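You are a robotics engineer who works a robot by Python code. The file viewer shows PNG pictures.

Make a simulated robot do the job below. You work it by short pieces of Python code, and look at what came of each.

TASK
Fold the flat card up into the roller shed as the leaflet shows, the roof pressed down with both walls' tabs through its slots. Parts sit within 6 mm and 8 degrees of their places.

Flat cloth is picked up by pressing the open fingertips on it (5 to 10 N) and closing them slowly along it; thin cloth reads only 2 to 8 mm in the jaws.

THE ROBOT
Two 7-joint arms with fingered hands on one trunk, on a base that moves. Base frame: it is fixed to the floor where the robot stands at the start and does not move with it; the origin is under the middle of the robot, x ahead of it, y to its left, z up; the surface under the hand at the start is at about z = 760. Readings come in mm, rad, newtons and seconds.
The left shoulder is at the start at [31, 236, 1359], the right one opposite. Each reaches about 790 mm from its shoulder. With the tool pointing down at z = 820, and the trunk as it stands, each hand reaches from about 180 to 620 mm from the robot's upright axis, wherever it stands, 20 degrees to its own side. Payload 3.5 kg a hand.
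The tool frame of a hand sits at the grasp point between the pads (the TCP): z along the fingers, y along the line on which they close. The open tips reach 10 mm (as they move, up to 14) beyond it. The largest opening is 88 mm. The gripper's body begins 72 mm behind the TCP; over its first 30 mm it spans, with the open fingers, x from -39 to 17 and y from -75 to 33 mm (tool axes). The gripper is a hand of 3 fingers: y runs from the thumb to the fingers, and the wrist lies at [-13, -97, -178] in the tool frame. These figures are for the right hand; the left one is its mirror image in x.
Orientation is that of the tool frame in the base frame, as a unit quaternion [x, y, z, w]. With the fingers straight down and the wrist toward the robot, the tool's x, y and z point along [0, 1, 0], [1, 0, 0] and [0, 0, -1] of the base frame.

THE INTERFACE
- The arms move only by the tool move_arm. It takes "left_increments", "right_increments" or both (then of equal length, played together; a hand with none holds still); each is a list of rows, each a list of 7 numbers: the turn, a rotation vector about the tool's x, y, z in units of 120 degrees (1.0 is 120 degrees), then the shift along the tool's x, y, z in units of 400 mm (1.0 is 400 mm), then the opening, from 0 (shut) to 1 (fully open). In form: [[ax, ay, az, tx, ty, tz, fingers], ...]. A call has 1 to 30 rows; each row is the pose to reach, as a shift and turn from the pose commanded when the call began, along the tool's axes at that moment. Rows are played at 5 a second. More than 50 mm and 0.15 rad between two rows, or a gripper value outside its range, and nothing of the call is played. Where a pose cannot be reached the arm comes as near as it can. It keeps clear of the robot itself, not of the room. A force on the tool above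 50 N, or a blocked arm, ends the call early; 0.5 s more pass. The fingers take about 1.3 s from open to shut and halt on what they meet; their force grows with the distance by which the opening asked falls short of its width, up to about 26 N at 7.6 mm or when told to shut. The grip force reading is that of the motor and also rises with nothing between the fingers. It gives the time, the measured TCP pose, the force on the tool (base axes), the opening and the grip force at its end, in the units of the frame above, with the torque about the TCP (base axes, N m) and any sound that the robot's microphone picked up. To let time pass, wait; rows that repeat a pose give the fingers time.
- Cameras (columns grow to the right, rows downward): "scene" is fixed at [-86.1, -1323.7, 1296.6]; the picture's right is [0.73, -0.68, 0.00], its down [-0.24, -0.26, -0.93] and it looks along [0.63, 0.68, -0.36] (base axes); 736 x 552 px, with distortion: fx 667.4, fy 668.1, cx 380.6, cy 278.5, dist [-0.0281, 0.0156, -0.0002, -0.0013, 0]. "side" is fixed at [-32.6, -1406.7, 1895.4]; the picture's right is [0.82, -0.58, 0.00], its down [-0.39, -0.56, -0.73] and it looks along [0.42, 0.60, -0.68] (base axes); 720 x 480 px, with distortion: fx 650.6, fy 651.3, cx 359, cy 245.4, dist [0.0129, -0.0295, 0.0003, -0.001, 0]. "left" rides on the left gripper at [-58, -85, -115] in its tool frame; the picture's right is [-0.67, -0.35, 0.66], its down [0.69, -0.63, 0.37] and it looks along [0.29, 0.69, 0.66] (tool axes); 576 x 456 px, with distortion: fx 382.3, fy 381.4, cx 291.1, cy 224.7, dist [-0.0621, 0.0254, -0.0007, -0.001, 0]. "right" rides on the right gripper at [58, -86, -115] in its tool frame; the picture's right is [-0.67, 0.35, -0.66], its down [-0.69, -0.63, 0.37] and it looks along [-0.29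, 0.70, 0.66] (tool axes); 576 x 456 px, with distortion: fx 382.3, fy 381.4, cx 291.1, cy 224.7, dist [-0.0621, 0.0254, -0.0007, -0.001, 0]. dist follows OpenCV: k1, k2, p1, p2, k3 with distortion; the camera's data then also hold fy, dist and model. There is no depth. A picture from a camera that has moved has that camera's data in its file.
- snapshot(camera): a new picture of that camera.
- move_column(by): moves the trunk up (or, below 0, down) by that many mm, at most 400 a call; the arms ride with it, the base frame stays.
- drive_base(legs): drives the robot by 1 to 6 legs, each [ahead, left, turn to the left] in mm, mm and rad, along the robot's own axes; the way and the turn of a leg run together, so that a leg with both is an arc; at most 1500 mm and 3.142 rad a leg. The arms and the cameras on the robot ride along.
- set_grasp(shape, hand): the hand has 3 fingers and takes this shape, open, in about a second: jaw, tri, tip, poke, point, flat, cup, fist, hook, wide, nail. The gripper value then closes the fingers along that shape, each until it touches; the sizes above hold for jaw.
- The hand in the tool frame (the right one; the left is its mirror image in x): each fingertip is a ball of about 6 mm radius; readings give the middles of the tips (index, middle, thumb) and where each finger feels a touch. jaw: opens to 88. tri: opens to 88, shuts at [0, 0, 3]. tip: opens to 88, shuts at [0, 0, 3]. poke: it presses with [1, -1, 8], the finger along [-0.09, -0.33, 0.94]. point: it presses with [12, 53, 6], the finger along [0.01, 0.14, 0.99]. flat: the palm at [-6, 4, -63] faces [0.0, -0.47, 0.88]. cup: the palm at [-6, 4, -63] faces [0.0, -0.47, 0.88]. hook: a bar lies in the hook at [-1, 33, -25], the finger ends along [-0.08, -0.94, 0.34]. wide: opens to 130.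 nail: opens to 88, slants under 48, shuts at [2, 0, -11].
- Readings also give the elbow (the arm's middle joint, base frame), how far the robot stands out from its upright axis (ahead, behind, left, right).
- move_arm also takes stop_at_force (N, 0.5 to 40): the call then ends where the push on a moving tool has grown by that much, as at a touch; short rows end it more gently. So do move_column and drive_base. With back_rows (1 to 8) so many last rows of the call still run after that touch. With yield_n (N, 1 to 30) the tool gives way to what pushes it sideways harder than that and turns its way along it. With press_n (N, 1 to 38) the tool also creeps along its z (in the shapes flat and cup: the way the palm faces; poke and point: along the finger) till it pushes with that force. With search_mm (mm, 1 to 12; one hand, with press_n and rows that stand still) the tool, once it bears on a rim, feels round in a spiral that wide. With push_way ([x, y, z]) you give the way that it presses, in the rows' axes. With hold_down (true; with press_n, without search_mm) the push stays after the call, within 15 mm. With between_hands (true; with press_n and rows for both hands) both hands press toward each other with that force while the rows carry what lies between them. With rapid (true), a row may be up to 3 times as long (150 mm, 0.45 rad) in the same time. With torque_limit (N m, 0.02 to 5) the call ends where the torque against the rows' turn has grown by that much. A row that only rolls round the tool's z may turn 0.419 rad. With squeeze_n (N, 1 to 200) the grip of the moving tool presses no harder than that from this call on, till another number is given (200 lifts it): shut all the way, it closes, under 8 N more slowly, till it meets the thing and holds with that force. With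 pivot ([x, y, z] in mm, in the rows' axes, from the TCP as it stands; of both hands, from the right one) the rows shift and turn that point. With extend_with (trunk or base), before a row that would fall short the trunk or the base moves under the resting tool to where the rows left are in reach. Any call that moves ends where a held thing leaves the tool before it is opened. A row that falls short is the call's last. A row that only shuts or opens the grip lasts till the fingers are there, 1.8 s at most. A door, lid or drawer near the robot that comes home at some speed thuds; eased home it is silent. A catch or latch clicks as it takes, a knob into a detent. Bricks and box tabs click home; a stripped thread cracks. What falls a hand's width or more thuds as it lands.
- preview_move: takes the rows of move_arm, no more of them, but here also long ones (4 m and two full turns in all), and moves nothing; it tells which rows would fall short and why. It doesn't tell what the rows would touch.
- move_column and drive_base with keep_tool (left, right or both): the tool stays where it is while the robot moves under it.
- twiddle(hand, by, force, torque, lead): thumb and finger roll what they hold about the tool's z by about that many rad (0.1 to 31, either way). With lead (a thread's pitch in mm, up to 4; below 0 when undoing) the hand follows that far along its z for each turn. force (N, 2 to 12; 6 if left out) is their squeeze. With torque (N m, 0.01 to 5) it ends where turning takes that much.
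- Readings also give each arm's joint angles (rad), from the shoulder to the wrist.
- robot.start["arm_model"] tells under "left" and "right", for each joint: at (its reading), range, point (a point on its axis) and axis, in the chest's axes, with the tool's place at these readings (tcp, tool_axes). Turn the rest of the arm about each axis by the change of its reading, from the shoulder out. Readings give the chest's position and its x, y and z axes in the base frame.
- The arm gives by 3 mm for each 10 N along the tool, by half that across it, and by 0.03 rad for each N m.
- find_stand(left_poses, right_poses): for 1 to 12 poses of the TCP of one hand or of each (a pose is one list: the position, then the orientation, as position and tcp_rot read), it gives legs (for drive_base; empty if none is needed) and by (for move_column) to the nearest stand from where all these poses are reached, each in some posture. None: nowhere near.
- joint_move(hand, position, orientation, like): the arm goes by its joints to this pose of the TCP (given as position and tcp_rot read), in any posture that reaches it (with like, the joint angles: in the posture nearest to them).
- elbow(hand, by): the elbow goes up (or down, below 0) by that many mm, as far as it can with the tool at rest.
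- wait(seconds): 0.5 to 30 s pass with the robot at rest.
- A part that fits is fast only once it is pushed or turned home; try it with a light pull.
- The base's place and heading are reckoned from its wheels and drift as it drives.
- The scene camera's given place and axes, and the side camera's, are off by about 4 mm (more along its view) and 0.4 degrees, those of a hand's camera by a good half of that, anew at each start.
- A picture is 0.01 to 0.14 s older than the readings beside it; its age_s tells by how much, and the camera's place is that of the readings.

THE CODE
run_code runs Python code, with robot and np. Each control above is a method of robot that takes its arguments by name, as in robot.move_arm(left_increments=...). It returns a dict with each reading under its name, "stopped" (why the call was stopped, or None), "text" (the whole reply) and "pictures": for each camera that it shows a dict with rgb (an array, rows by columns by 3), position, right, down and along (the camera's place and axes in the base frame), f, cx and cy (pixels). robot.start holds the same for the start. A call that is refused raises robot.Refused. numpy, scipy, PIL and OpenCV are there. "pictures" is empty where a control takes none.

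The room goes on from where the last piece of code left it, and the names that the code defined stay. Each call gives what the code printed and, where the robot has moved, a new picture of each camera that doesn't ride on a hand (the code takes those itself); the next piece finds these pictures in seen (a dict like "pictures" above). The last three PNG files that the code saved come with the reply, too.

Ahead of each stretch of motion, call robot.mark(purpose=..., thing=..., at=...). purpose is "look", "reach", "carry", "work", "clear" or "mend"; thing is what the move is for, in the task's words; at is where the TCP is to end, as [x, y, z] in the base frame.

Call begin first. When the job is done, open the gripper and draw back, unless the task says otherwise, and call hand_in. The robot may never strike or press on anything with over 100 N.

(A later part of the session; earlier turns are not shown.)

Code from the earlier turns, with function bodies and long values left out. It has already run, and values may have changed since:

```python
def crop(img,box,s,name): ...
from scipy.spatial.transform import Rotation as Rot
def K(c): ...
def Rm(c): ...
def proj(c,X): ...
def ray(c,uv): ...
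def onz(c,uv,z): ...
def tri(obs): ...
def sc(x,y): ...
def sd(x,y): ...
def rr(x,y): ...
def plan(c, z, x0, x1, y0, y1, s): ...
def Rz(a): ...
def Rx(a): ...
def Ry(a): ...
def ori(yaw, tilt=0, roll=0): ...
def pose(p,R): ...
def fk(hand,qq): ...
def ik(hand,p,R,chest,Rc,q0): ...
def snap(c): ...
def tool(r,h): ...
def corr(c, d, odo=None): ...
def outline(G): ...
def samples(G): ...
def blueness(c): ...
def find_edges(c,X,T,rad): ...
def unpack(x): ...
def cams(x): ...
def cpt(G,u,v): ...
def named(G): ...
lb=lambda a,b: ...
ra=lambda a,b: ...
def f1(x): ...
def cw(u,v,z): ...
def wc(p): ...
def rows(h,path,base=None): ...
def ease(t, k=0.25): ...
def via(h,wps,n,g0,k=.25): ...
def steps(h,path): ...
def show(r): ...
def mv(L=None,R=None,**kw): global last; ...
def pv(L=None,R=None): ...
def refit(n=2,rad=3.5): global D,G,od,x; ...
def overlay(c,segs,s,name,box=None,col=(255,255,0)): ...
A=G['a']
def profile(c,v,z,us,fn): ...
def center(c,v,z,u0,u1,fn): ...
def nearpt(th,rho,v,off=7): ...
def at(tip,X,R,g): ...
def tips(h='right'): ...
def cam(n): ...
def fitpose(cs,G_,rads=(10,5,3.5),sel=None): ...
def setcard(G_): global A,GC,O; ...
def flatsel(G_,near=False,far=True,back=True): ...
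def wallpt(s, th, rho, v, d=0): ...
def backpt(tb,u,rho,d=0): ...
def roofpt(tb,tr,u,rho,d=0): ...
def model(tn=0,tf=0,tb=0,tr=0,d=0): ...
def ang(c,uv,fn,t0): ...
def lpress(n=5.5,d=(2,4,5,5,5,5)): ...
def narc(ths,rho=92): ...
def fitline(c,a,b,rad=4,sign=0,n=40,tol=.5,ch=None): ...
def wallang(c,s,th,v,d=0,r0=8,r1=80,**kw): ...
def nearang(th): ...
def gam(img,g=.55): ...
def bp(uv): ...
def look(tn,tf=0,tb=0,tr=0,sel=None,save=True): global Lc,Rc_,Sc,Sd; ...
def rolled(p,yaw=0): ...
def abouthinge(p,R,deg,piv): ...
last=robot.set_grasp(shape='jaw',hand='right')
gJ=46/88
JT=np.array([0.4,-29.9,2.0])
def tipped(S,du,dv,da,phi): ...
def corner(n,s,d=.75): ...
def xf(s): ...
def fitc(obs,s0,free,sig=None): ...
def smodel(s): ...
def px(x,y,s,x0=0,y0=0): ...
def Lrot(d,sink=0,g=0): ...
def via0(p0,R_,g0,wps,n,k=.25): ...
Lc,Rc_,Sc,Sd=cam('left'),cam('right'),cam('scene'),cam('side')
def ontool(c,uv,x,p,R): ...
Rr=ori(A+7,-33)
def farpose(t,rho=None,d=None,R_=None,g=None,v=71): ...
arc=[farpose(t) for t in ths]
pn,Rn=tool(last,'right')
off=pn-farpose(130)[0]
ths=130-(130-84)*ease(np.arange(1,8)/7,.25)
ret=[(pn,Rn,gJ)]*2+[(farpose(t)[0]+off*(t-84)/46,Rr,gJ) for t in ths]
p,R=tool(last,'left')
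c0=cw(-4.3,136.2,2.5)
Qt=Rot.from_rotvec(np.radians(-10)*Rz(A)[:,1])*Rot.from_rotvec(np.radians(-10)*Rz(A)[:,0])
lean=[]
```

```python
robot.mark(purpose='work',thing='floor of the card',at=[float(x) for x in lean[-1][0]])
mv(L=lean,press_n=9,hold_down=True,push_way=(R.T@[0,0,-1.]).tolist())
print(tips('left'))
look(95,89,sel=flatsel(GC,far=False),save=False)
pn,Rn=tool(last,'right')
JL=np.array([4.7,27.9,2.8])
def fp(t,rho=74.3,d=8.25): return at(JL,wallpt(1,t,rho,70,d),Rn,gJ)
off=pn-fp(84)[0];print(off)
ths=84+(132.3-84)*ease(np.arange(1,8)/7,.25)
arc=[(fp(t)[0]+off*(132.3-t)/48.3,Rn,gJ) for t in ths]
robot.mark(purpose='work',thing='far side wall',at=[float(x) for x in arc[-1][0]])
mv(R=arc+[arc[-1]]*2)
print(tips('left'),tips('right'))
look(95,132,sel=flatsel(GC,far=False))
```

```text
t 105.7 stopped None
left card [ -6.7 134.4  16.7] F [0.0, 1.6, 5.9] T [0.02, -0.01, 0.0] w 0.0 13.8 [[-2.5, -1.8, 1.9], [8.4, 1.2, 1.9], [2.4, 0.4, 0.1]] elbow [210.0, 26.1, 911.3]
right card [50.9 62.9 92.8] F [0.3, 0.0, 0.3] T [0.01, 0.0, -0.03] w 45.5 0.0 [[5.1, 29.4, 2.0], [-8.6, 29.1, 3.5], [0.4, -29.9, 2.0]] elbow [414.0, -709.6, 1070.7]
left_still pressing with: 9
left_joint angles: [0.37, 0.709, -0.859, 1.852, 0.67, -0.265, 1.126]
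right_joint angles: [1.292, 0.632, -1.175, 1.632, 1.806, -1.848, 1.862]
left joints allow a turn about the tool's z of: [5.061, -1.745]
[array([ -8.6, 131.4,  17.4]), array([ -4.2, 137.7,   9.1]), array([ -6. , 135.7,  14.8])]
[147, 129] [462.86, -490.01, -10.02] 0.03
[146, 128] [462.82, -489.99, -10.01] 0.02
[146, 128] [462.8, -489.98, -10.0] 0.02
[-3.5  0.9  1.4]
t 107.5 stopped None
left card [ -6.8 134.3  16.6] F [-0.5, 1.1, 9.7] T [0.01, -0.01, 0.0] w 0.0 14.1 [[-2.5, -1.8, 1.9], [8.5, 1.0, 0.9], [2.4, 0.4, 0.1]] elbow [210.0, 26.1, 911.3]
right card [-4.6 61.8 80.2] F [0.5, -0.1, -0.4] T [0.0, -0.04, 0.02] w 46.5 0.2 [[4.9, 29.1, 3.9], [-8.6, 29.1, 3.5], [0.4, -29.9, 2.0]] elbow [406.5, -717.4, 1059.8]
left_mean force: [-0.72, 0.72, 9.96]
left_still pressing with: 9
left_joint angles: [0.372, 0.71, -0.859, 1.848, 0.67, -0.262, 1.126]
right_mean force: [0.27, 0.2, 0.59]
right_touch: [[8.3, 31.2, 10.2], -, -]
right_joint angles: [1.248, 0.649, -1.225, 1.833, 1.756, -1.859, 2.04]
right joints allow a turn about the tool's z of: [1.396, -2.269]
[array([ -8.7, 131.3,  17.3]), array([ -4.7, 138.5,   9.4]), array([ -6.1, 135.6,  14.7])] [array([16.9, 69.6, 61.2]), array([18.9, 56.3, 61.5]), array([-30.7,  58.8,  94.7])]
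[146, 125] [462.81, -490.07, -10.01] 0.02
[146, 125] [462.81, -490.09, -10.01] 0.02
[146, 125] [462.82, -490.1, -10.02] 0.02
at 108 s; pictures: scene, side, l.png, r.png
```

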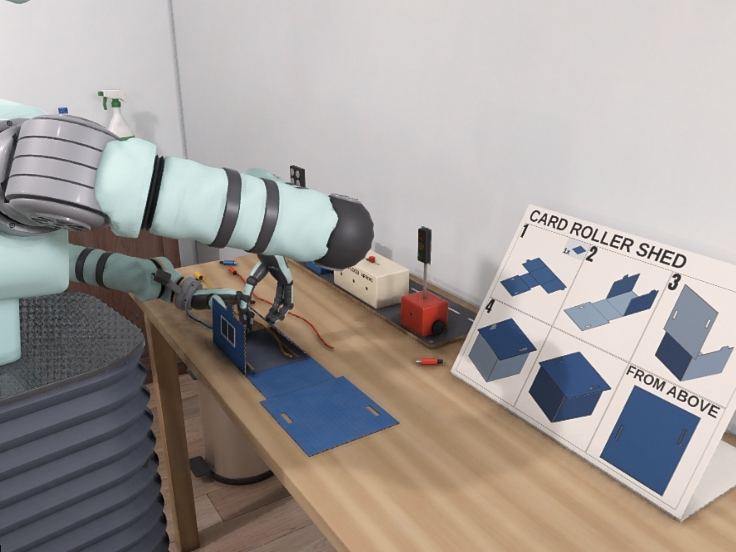

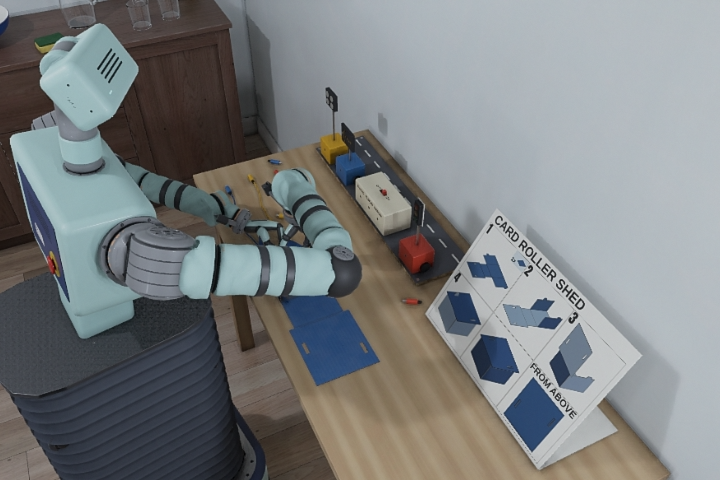

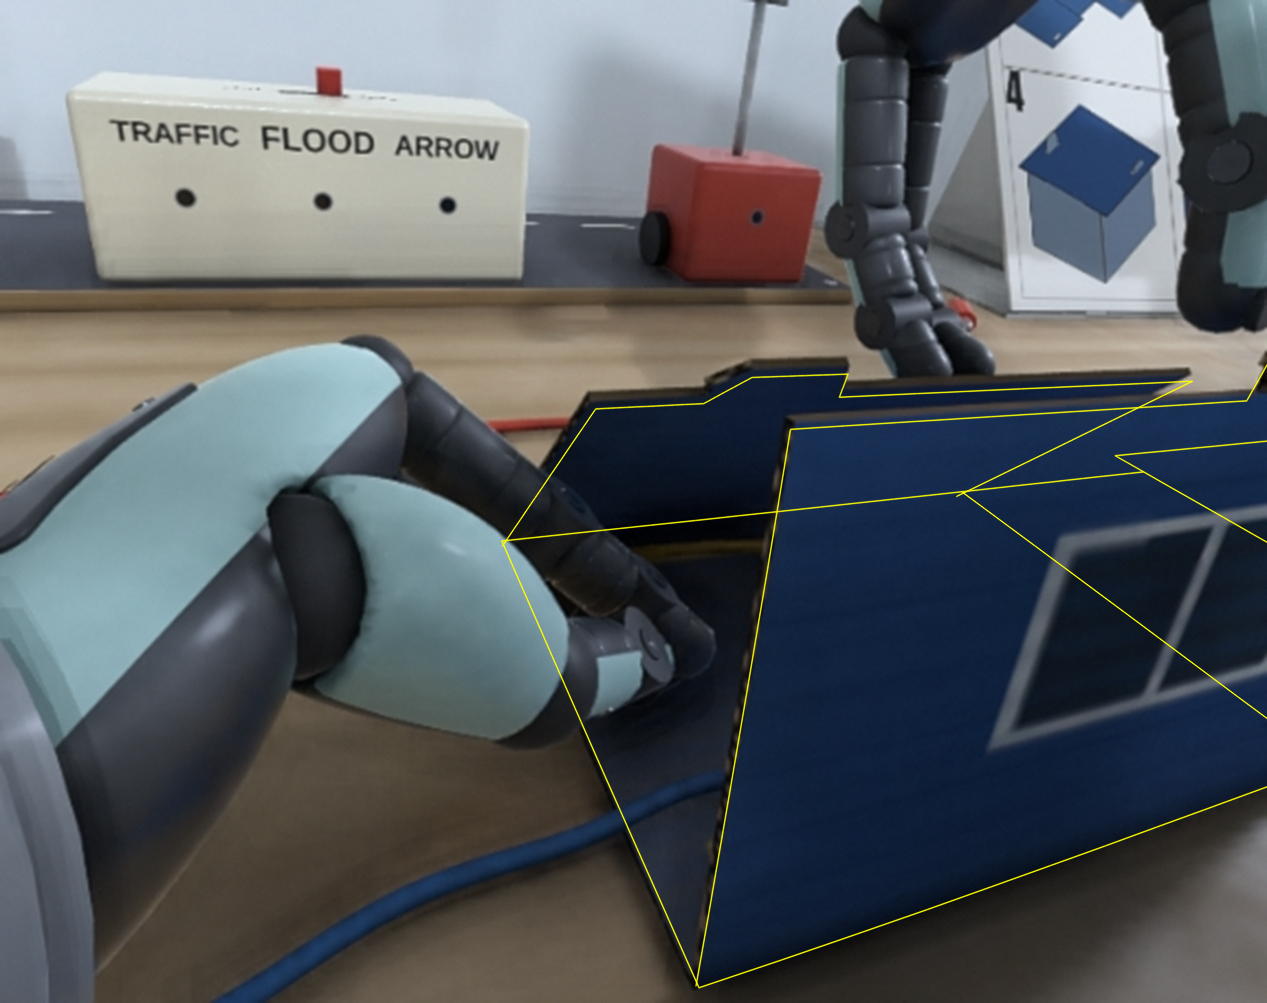

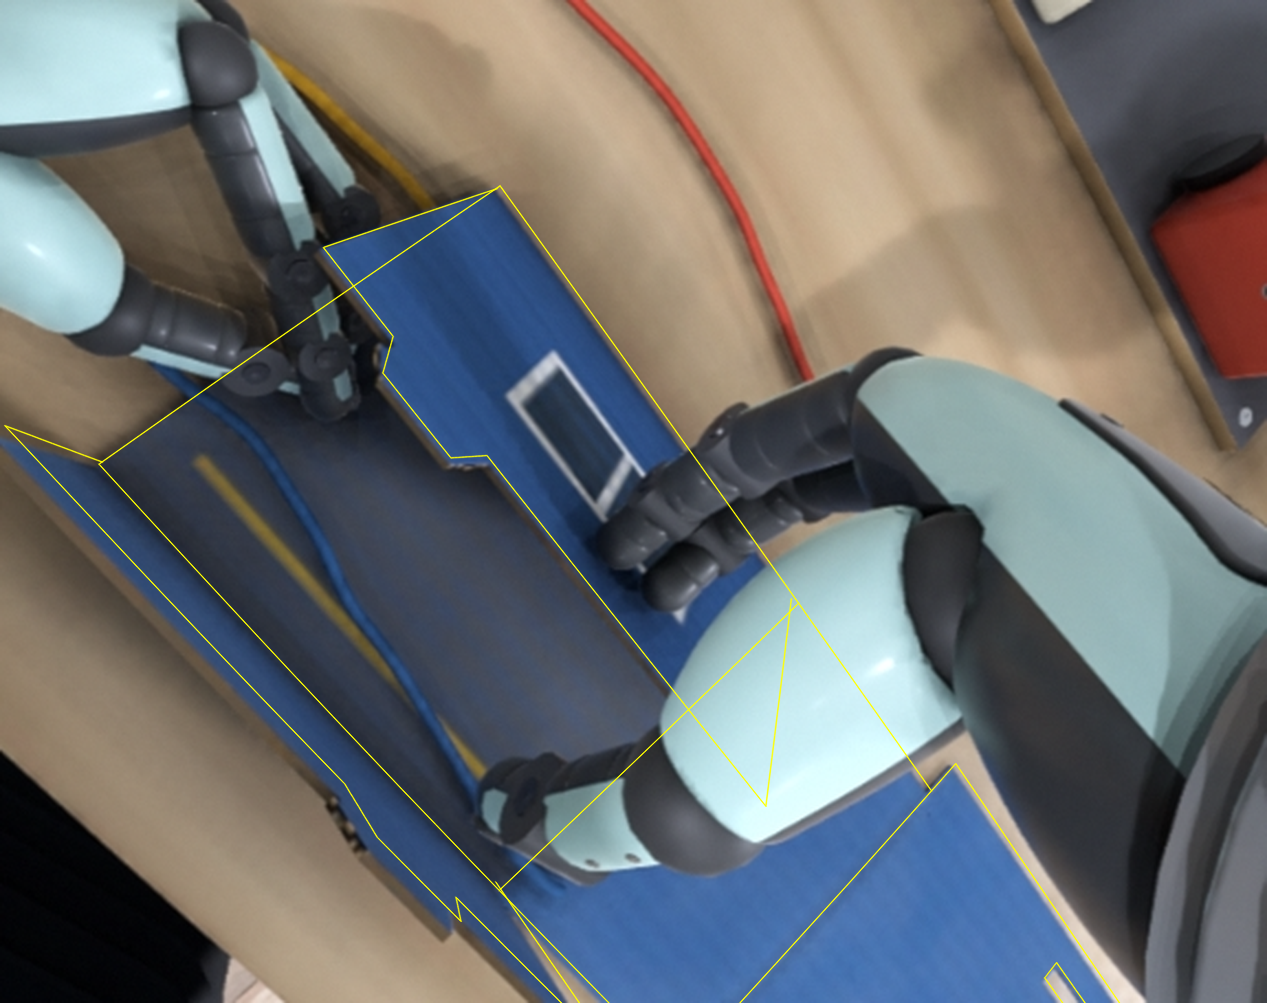

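```python
print(ang(Lc,px(588,401,2.2),lambda t:wallpt(1,t,GC['H'],GC['L'],0),130))
pn,Rn=tool(last,'right');off=pn-fp(132)[0]
ths=132-(132-82)*ease(np.arange(1,8)/7,.25)
ret=[(pn,Rn,gJ)]+[(fp(t,rho=np.interp(t,[82,100],[80,74.3]))[0]+off*(t-82)/50,Rn,gJ) for t in ths]
robot.mark(purpose='work',thing='far side wall',at=[float(x) for x in ret[-1][0]])
mv(R=ret)
print(tips('left'),tips('right'))
look(95,91.3,sel=flatsel(GC,far=False))
overlay(Sc,model(95,91.3),7,'s.png',(200,270,330,390))
```

```text
(np.float64(131.0), array([ 2.5, -0.5]))
t 109.4 stopped None
left card [ -6.9 134.4  16.6] F [-1.0, 1.0, 9.8] T [-0.02, -0.01, -0.02] w 0.0 14.1 [[-2.5, -1.8, 1.9], [8.5, 1.0, 0.9], [2.4, 0.4, 0.1]] elbow [210.0, 26.1, 911.3]
right card [59.1 62.4 93.9] F [0.1, -0.3, -0.3] T [0.01, 0.02, 0.0] w 45.3 0.0 [[4.0, 29.2, 3.4], [-8.6, 29.1, 3.5], [0.4, -29.9, 2.0]] elbow [415.2, -708.8, 1069.8]
left_still pressing with: 9
left_joint angles: [0.372, 0.71, -0.859, 1.848, 0.67, -0.264, 1.126]
right_joint angles: [1.297, 0.625, -1.168, 1.599, 1.806, -1.847, 1.829]
right joints allow a turn about the tool's z of: [1.396, -2.269]
[array([ -8.8, 131.4,  17.3]), array([ -4.7, 138.6,   9.4]), array([ -6.2, 135.8,  14.7])] [array([81.1, 69.3, 75.2]), array([82.5, 56.8, 75.1]), array([ 33.1,  59.4, 108.5])]
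[145, 131] [462.8, -490.11, -10.01] 0.02
[145, 132] [462.8, -490.1, -10.01] 0.02
[145, 132] [462.79, -490.1, -10.01] 0.02
at 109 s; pictures: scene, side, l.png, r.png, s.png
```

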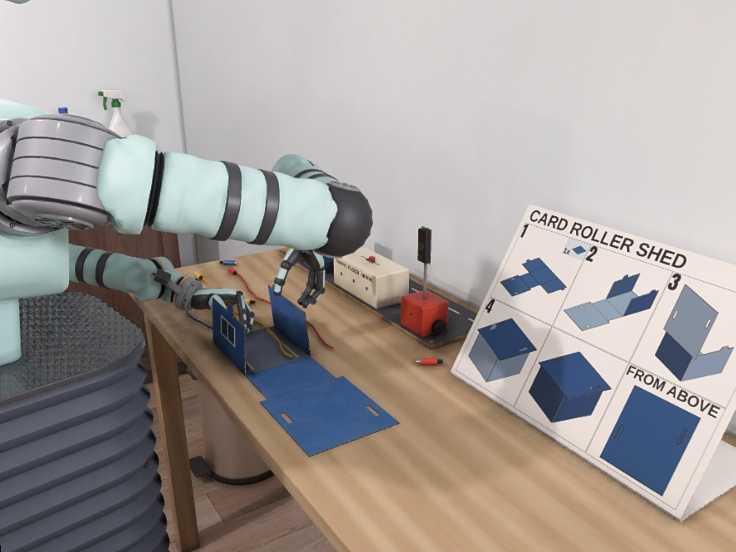

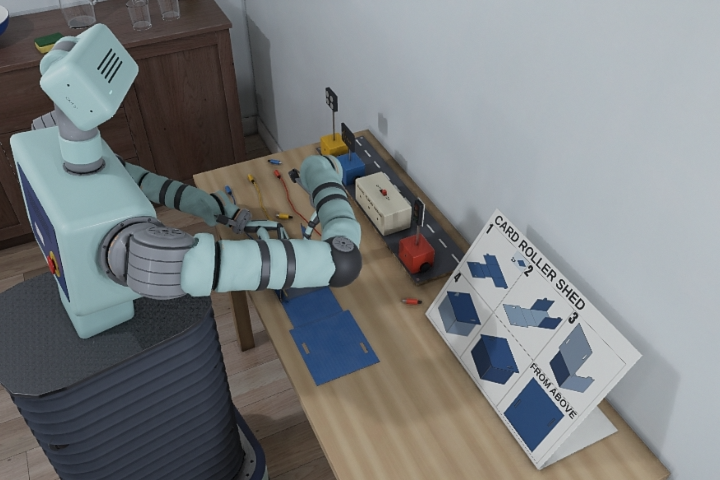

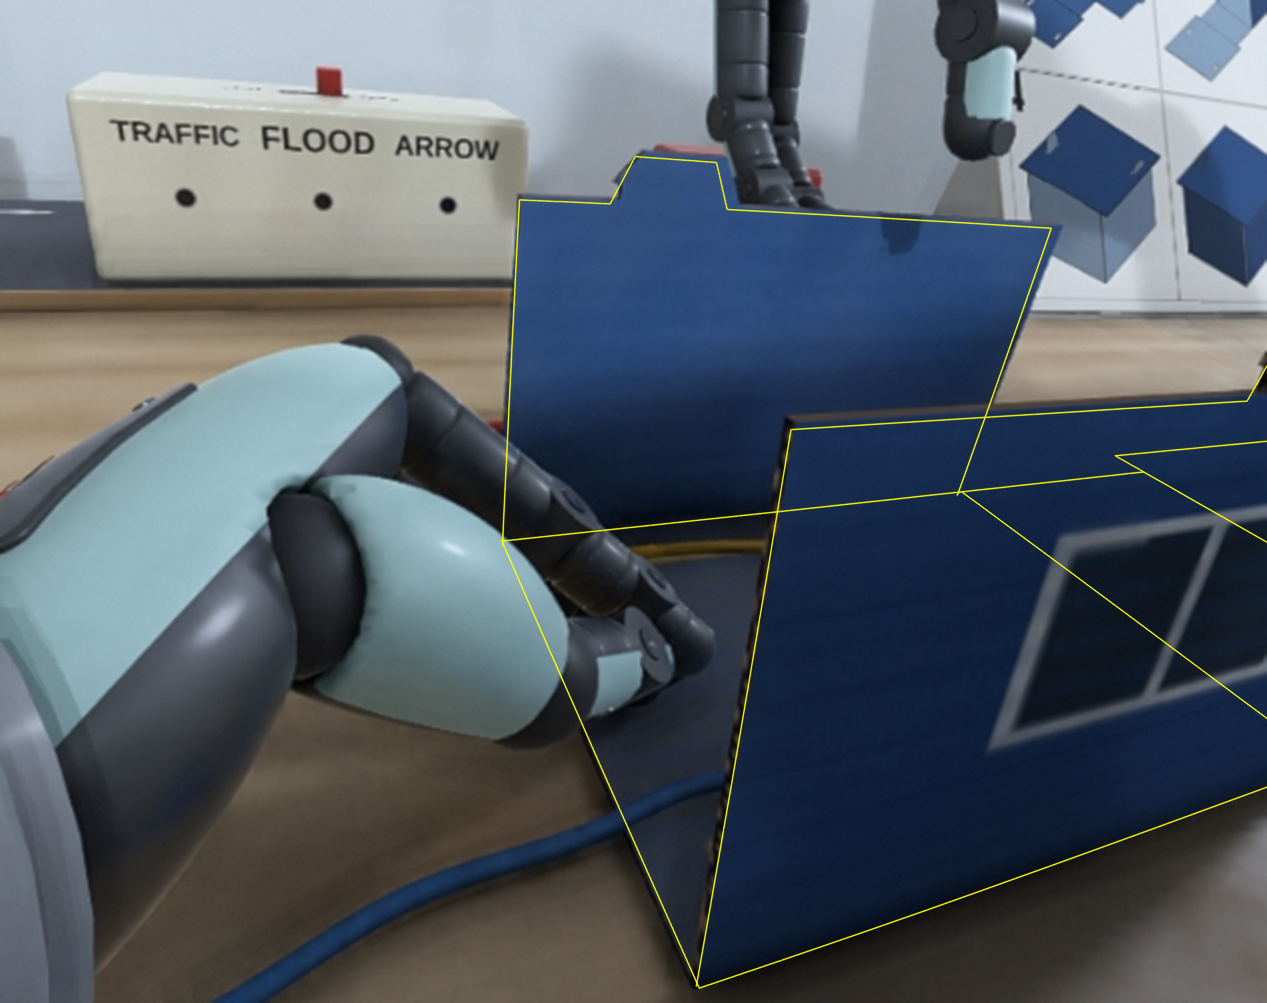

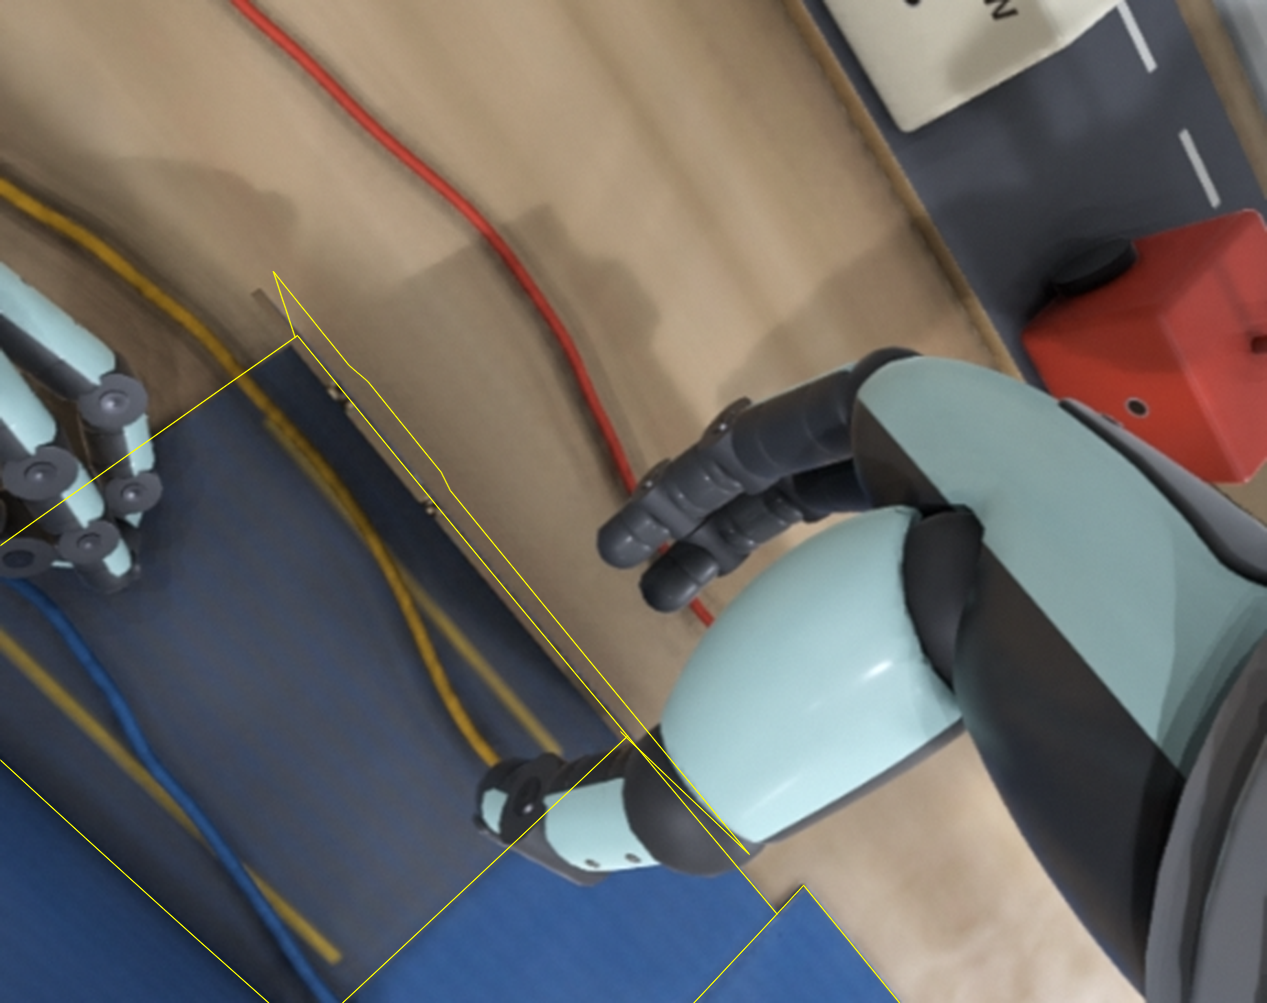

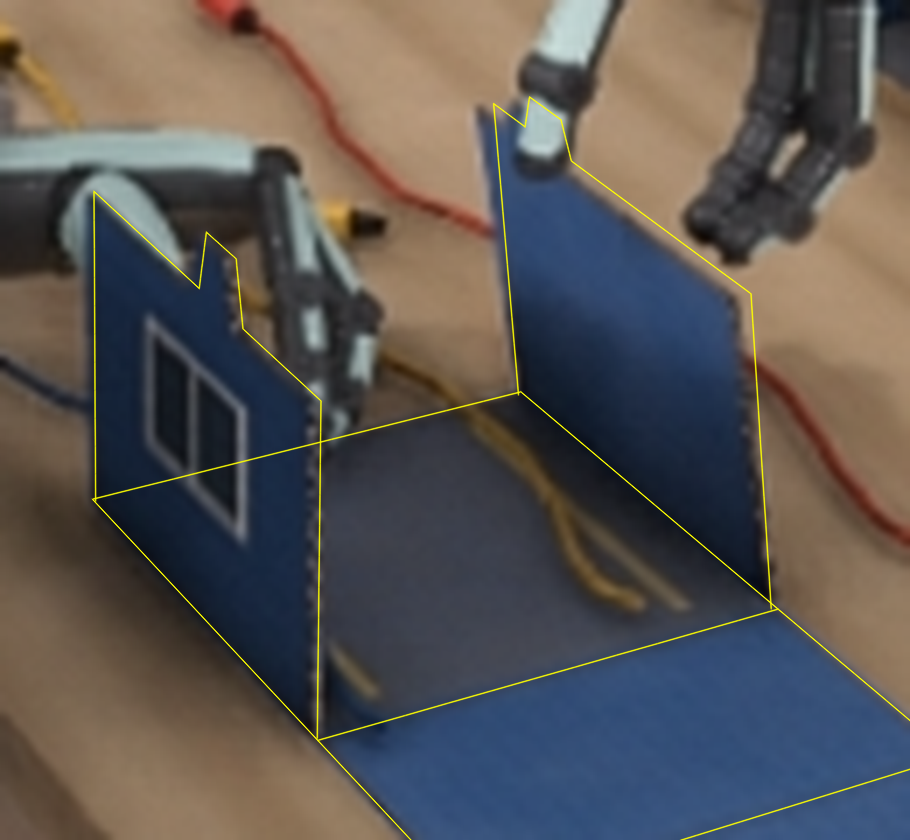

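```python
obs=[(Lc,'fFT',px(517,195,2.2),0),(Lc,'fBT',px(1062,226,2.2),0),(Lc,'nFT',px(788,422,2.2),.75),(Rc_,'fFT',px(256,291,2.2),.75),
(Sc,'fFT',px(479,106,7,200,270)),(Sc,'fBT',px(739,295,7,200,270)),(Sc,'nBT',px(318,402,7,200,270)),(Sc,'nFT',px(91,192,7,200,270))]
for H_ in (85.03,85.5,86):
    GC['H']=H_;st=fitc(obs,dict(tn=95,tf=95),'tn tf')
GC['H']=85.7
for sg in (1,-1): print('near',sg,wallang(Lc,-1,95,GC['L'],d=.9,rad=8,sign=sg))
p,R=tool(last,'right')
for nm,uv,x in [('tIP',(522,803),8),('ttip',(495,795),0),('tMCP',(690,800),0)]:
    q=ontool(Rc_,px(*uv,2.2),x,p,R);print(nm,np.round(q,1),wc(p+R@q))
print(wc(Rc_['position']))
crop(Rc_['rgb'],(100,115,240,255),8,'r.png')
crop(Lc['rgb'],(400,0,500,100),8,'l.png')
```

```text
{'tn': 95.91, 'tf': 94.09}
[('fFT', [3.2, 4.4]), ('fBT', [-0.1, 2.9]), ('nFT', [-0.3, 2.3]), ('fFT', [0.0, -3.8]), ('fFT', [0.3, 0.0]), ('fBT', [-0.2, 0.3]), ('nBT', [0.7, -0.3]), ('nFT', [0.7, -0.2])]
{'tn': 95.89, 'tf': 94.03}
[('fFT', [3.2, 3.3]), ('fBT', [0.1, 2.0]), ('nFT', [0.1, 0.4]), ('fFT', [0.1, -4.2]), ('fFT', [0.4, -0.2]), ('fBT', [-0.2, 0.0]), ('nBT', [0.7, -0.6]), ('nFT', [0.7, -0.4])]
{'tn': 95.68, 'tf': 93.97}
[('fFT', [3.3, 2.1]), ('fBT', [0.4, 1.2]), ('nFT', [1.2, -1.3]), ('fFT', [0.1, -4.6]), ('fFT', [0.4, -0.5]), ('fBT', [-0.1, -0.3]), ('nBT', [0.5, -0.8]), ('nFT', [0.5, -0.7])]
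near 1 (np.float64(94.59), np.float64(-59.14), 22, 40)
near -1 (np.float64(94.65), np.float64(-57.34), 19, 40)
tIP [  8.  -39.6 -15.7] [ 33.7  67.1 128.7]
ttip [  0.  -29.1  10.7] [ 29.1  58.5 100.8]
tMCP [  0.  -37.3 -40.3] [ 49.9  61.1 148.1]
[ 42.2 119.3 240. ]
at 109 s; pictures: r.png, l.png
```

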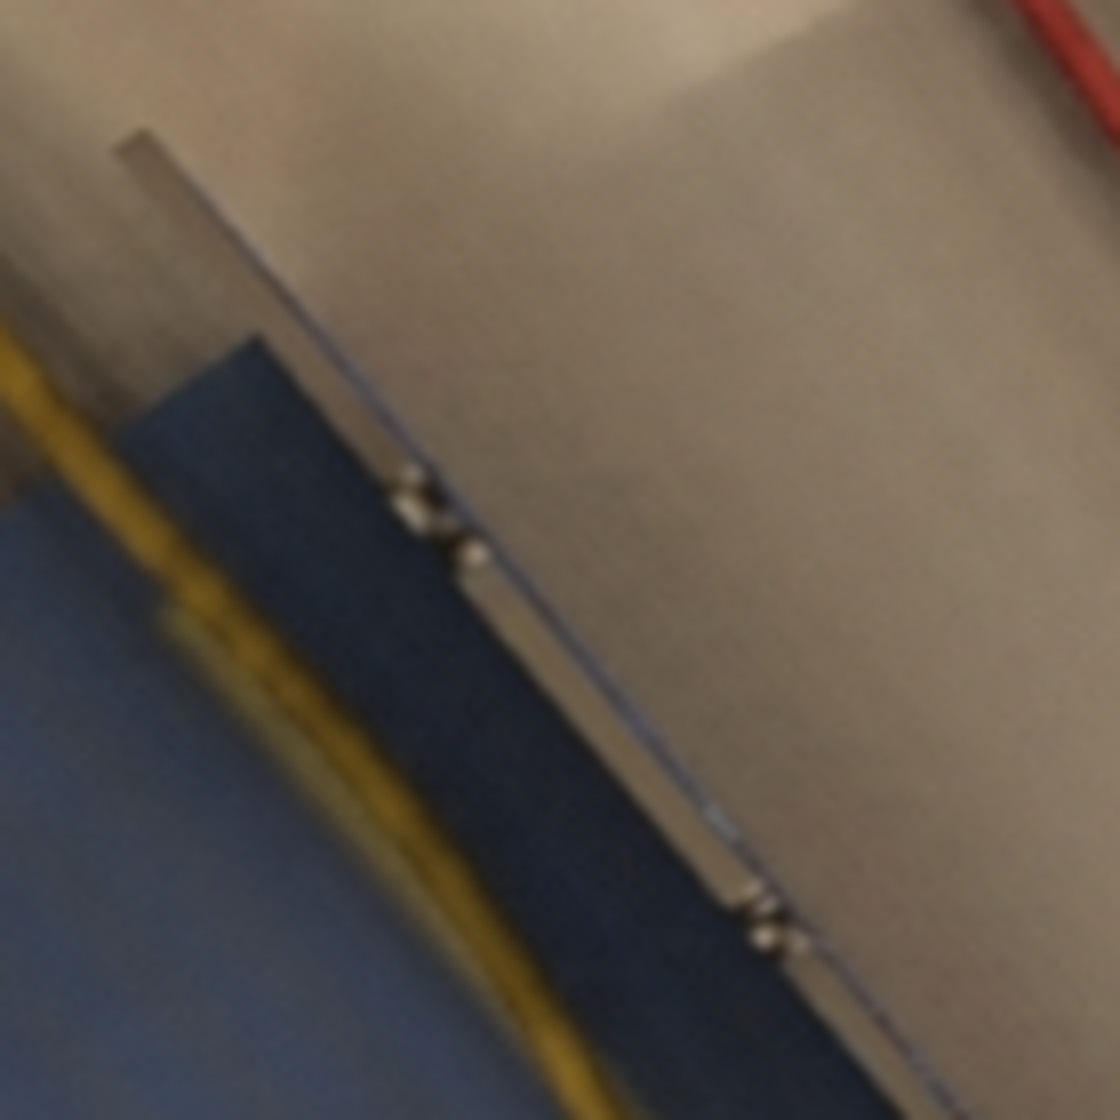

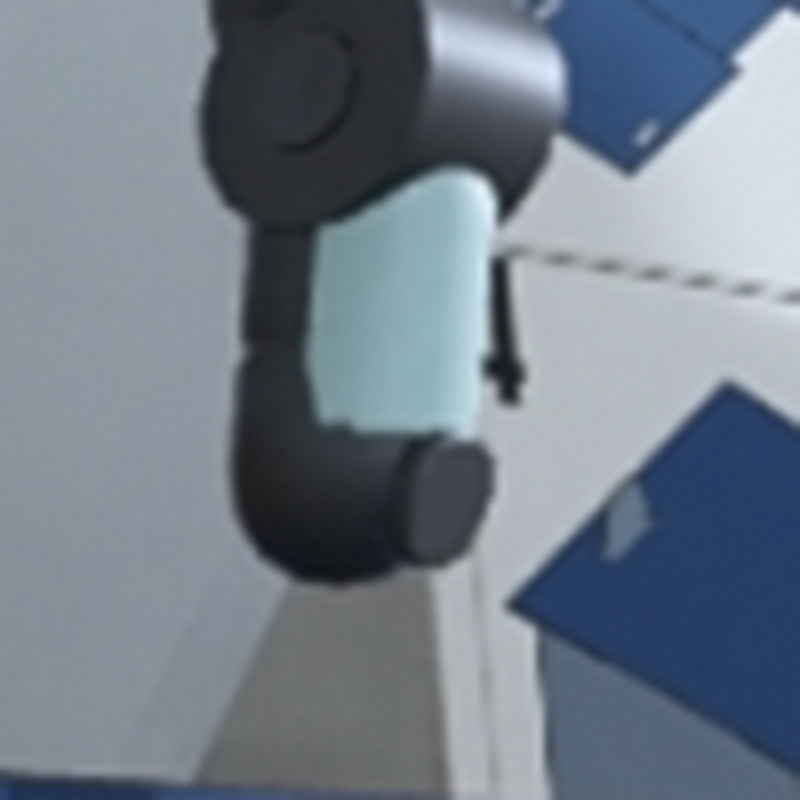

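```python
pn,Rn=tool(last,'right')
path=via('right',[at(JT,cw(38,59.4,90),Rn,gJ),at(JT,cw(43,59.4,82.5),Rn,gJ),at(JT,cw(51,59.4,81.5),Rn,gJ)],6,gJ,k=.35)
print([wc(q+Q@JT) for q,Q,g in path])
robot.mark(purpose='work',thing='far side wall',at=[float(x) for x in path[-1][0]])
mv(R=path)
print(tips('right'))
look(95,91.3,sel=flatsel(GC,far=False))
overlay(Sc,model(95,91.3),7,'s.png',(200,270,330,390))
```

```text
[array([ 33.3,  59.4, 106.2]), array([34.6, 59.4, 99.6]), array([37.6, 59.4, 90.9]), array([42.4, 59.4, 82.7]), array([48.4, 59.4, 81.6]), array([51. , 59.4, 81.5])]
t 110.9 stopped None
left card [ -6.9 134.5  16.6] F [-0.7, 1.0, 9.5] T [0.01, -0.02, 0.0] w 0.0 14.0 [[-2.5, -1.8, 1.9], [8.5, 1.0, 0.9], [2.4, 0.4, 0.1]] elbow [210.0, 26.1, 911.3]
right card [76.  62.1 67.4] F [0.0, 0.5, 1.0] T [0.03, 0.02, -0.02] w 45.3 0.1 [[4.0, 29.2, 3.4], [-8.6, 29.1, 3.5], [0.4, -29.9, 2.0]] elbow [410.7, -703.3, 1056.0]
left_still pressing with: 9
left_joint angles: [0.372, 0.709, -0.859, 1.848, 0.67, -0.262, 1.126]
right_joint angles: [1.258, 0.581, -1.164, 1.484, 1.733, -1.791, 1.723]
right joints allow a turn about the tool's z of: [1.396, -1.92]
[array([97.9, 69.1, 48.7]), array([99.4, 56.6, 48.6]), array([50. , 59.1, 82. ])]
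[146, 130] [462.82, -490.11, -10.01] 0.02
[146, 130] [462.83, -490.11, -10.01] 0.02
[146, 130] [462.83, -490.1, -10.01] 0.02
at 111 s; pictures: scene, side, l.png, r.png, s.png
```

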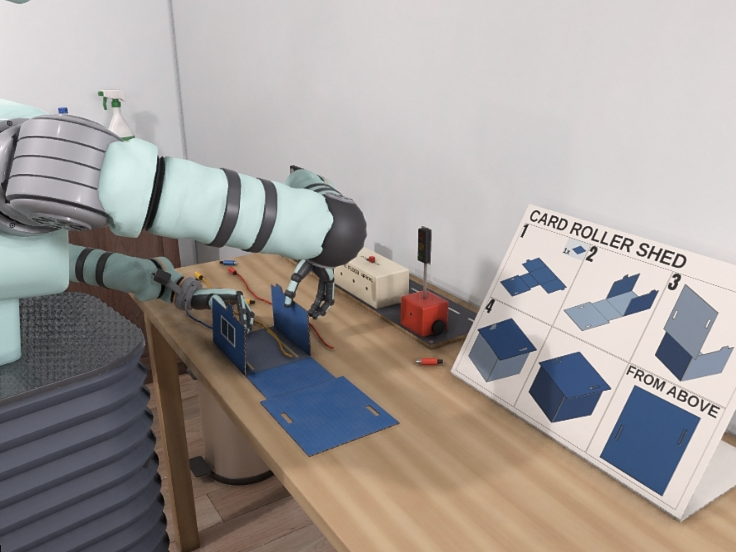

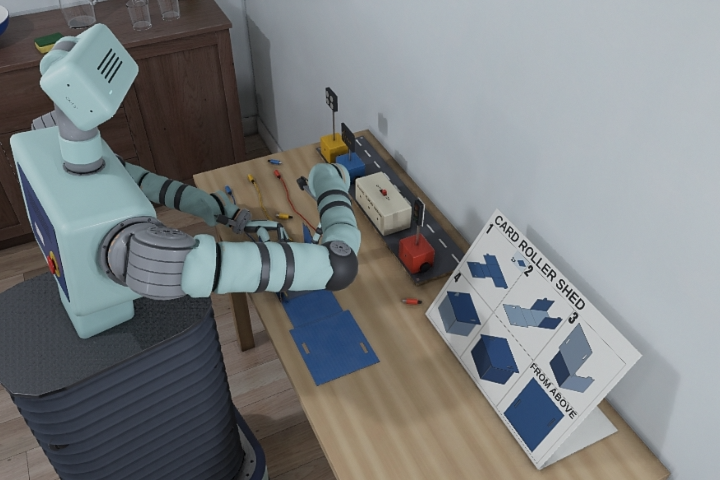

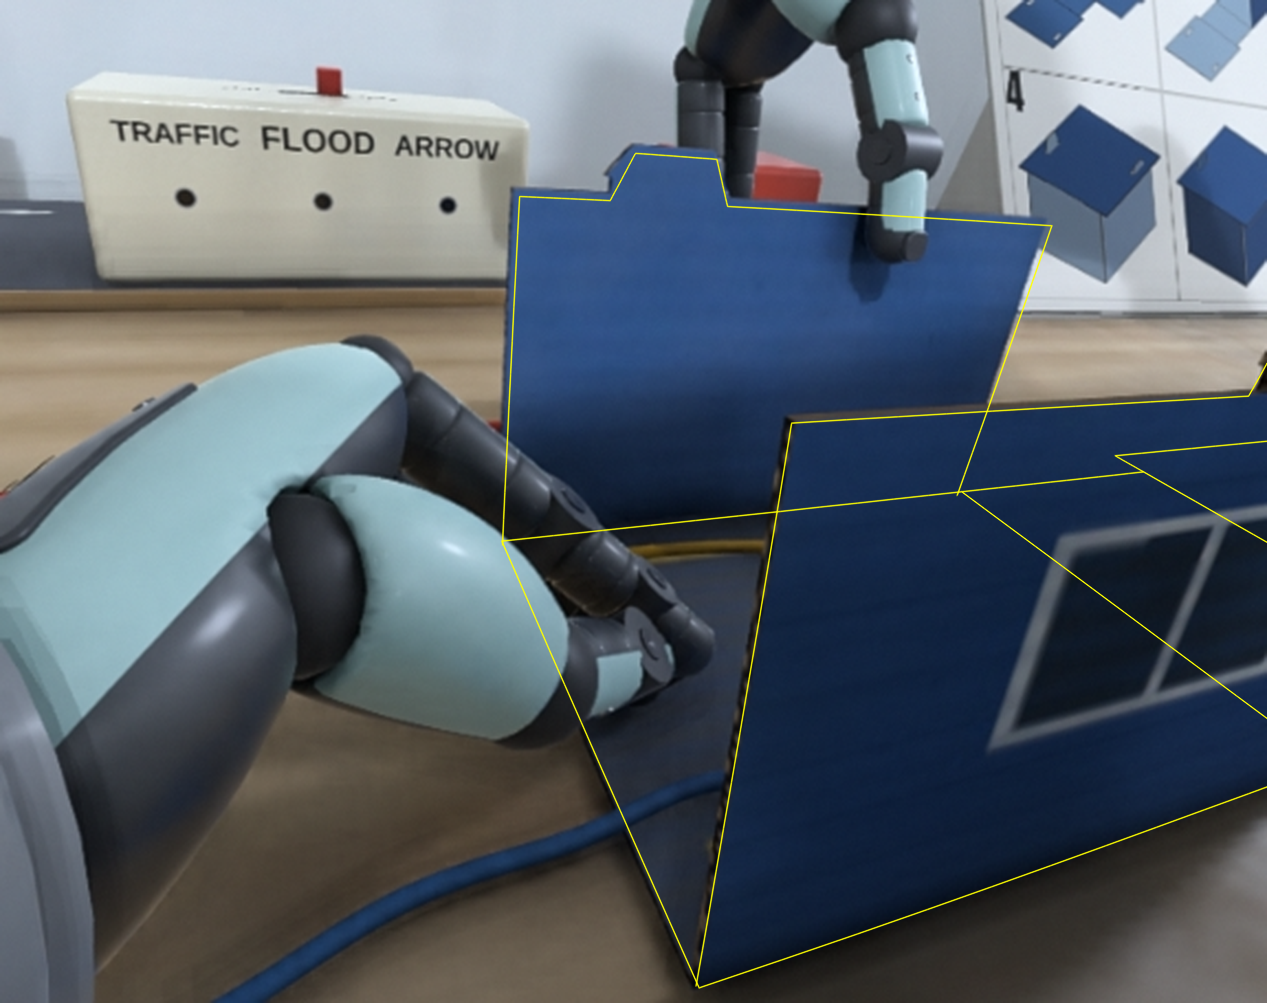

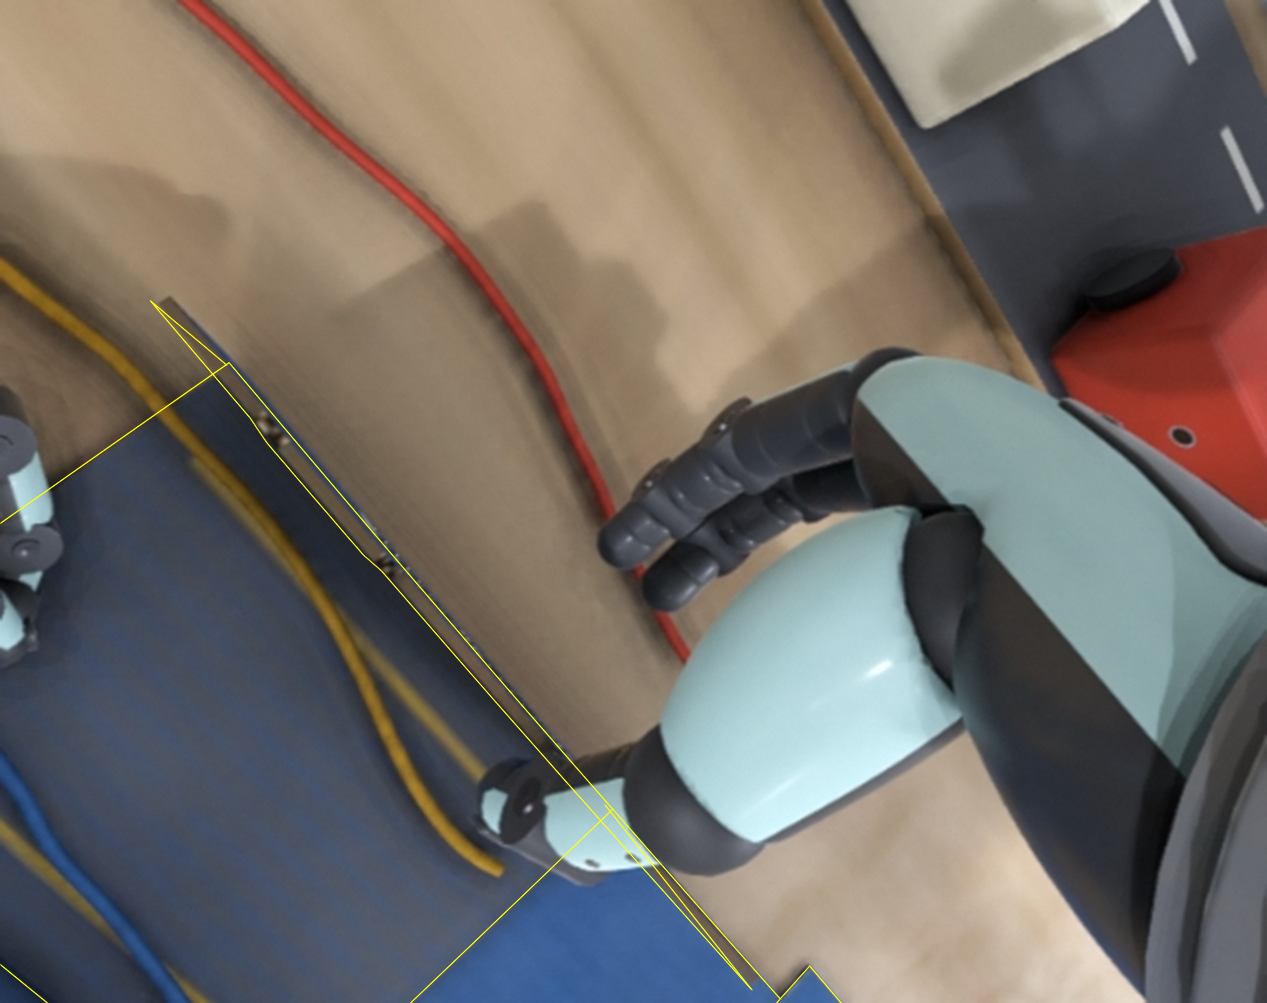

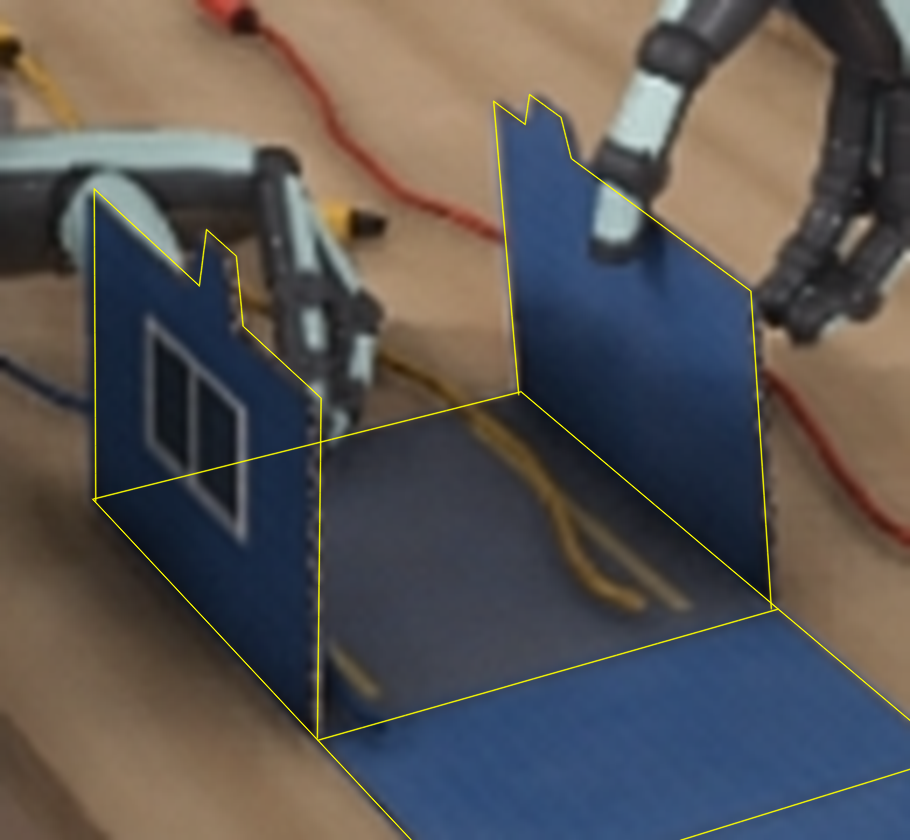

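```python
ch=np.array(last['chest position']);Rch=np.array(last['chest axes']).T
def thumbat(tb,tr,rho,u,R_,d=8.0): return at(JT,roofpt(tb,tr,u,rho,d),R_,gJ)
keys=[(10,10,151),(25,22,146),(45,36,140),(70,48,135),(90,52,133),(91,70,134),(91,90,135)]
for yaw,tilt in[(90,35),(70,35),(55,35)]:
    R_=ori(A+yaw,tilt);q=np.array(last['right_joint angles']);print(yaw,tilt)
    pn,Rn=tool(last,'right')
    way=via('right',[(cw(70,45,100),Rn,gJ),at(JT,cw(-35,-260,10),R_,gJ)],10,gJ)
    for i,(p_,Q,g) in enumerate(way+[thumbat(*k,-35,R_) for k in keys]):
        q,e,el=ik('right',p_,Q,ch,Rch,q)
        if i>=9: print('  ',np.round(q,2),round(e,1),[wc(el[j]).round() for j in(3,5)])
for pit in (20,25,30):
    q,e,el=ik('left',cw(-55,133,50),rolled(pit),ch,Rch,np.array(last['left_joint angles']));print(pit,np.round(q,2),e,[wc(el[j]).round() for j in(3,5)])
```

```text
90 35
   [-0.1  0.9 -0.   1.6  2.7 -1.6 -1.3] 0.0 [array([-295., -434.,  208.]), array([ -22., -418.,  119.])]
   [-0.1  1.   0.   1.8  2.7 -1.5 -1.2] 0.0 [array([-298., -445.,  223.]), array([ -22., -388.,  170.])]
   [-0.1  1.1  0.1  2.   2.6 -1.3 -1. ] 0.0 [array([-285., -458.,  249.]), array([ -22., -341.,  248.])]
   [ 0.2  1.1 -0.1  2.2  2.4 -1.  -0.7] 0.0 [array([-223., -446.,  254.]), array([ -22., -248.,  308.])]
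   [ 0.5  0.8 -0.4  2.3  1.8 -1.  -0.2] 0.0 [array([-145., -367.,  206.]), array([ -22., -131.,  314.])]
   [ 0.6  0.6 -0.6  2.1  1.6 -1.  -0.1] 0.0 [array([-127., -300.,  172.]), array([-22., -58., 284.])]
   [ 0.6  0.5 -0.6  2.   1.5 -0.9 -0.2] 0.0 [array([-138., -277.,  153.]), array([-22., -32., 247.])]
   [ 0.5  0.5 -0.7  1.9  1.5 -0.9 -0.4] 0.0 [array([-157., -267.,  137.]), array([-22., -21., 201.])]
70 35
   [ 0.3  1.6 -1.2  1.8  0.2  1.   0.2] 0.0 [array([-216., -474.,  363.]), array([ -77., -413.,  119.])]
   [ 0.4  1.7 -1.2  2.   0.3  0.8  0.2] 0.0 [array([-218., -476.,  401.]), array([ -77., -383.,  170.])]
   [ 0.5  1.9 -1.1  2.2  0.5  0.6  0.3] 0.0 [array([-225., -470.,  454.]), array([ -77., -336.,  248.])]
   [ 0.5  1.8 -0.8  2.5  0.8  0.1  0.4] 0.0 [array([-205., -468.,  433.]), array([ -77., -243.,  308.])]
   [ 0.6  1.  -0.6  2.5  1.  -0.7  0.5] 0.2 [array([-141., -398.,  248.]), array([ -76., -126.,  313.])]
   [ 0.6  0.7 -0.7  2.3  0.8 -0.9  0.6] 0.0 [array([-122., -320.,  188.]), array([-77., -53., 284.])]
   [ 0.6  0.6 -0.8  2.2  0.7 -0.8  0.5] 0.0 [array([-134., -297.,  165.]), array([-77., -27., 247.])]
   [ 0.5  0.6 -0.9  2.1  0.6 -0.7  0.4] 0.0 [array([-151., -289.,  149.]), array([-77., -16., 201.])]
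55 35
   [-0.3  1.3 -0.4  1.9  0.   0.6  0.5] 0.0 [array([-308., -484.,  314.]), array([-115., -397.,  119.])]
   [-0.4  1.4 -0.2  2.1  0.1  0.4  0.6] 0.0 [array([-309., -489.,  342.]), array([-115., -367.,  170.])]
   [-0.5  1.5  0.1  2.3  0.3  0.2  0.7] 0.0 [array([-305., -492.,  378.]), array([-115., -320.,  248.])]
   [-0.1  1.1 -0.   2.5  1.4 -0.6  0. ] 20.9 [array([-274., -455.,  246.]), array([ -90., -240.,  299.])]
   [ 0.2 -0.2 -0.   2.5  1.2 -1.9  0.1] 20.4 [array([-286., -107.,   95.]), array([ -91., -110.,  306.])]
   [ 0.1 -0.3 -0.3  2.4  0.8 -1.6 -0.1] 0.0 [array([-330.,  -88.,  101.]), array([-115.,  -37.,  284.])]
   [ 0.  -0.3 -0.4  2.3  0.7 -1.3 -0.2] 0.0 [array([-347.,  -96.,   99.]), array([-115.,  -11.,  247.])]
   [-0.  -0.2 -0.4  2.1  0.7 -1.1 -0.3] 0.0 [array([-358., -112.,   96.]), array([-115.,   -0.,  201.])]
20 [ 0.4  0.9 -1.   2.   0.8 -0.1  1.2] 0.005954452696378148 [array([-338.,  505.,  185.]), array([-152.,  304.,   99.])]
25 [ 0.4  0.8 -0.9  2.   0.8 -0.2  1.2] 0.0021760979798392853 [array([-350.,  499.,  176.]), array([-152.,  300.,  114.])]
30 [ 0.3  0.8 -0.8  2.   0.8 -0.4  1.3] 0.0033693560051595082 [array([-355.,  492.,  168.]), array([-152.,  293.,  128.])]
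at 111 s; pictures: none, as the robot has not moved
```

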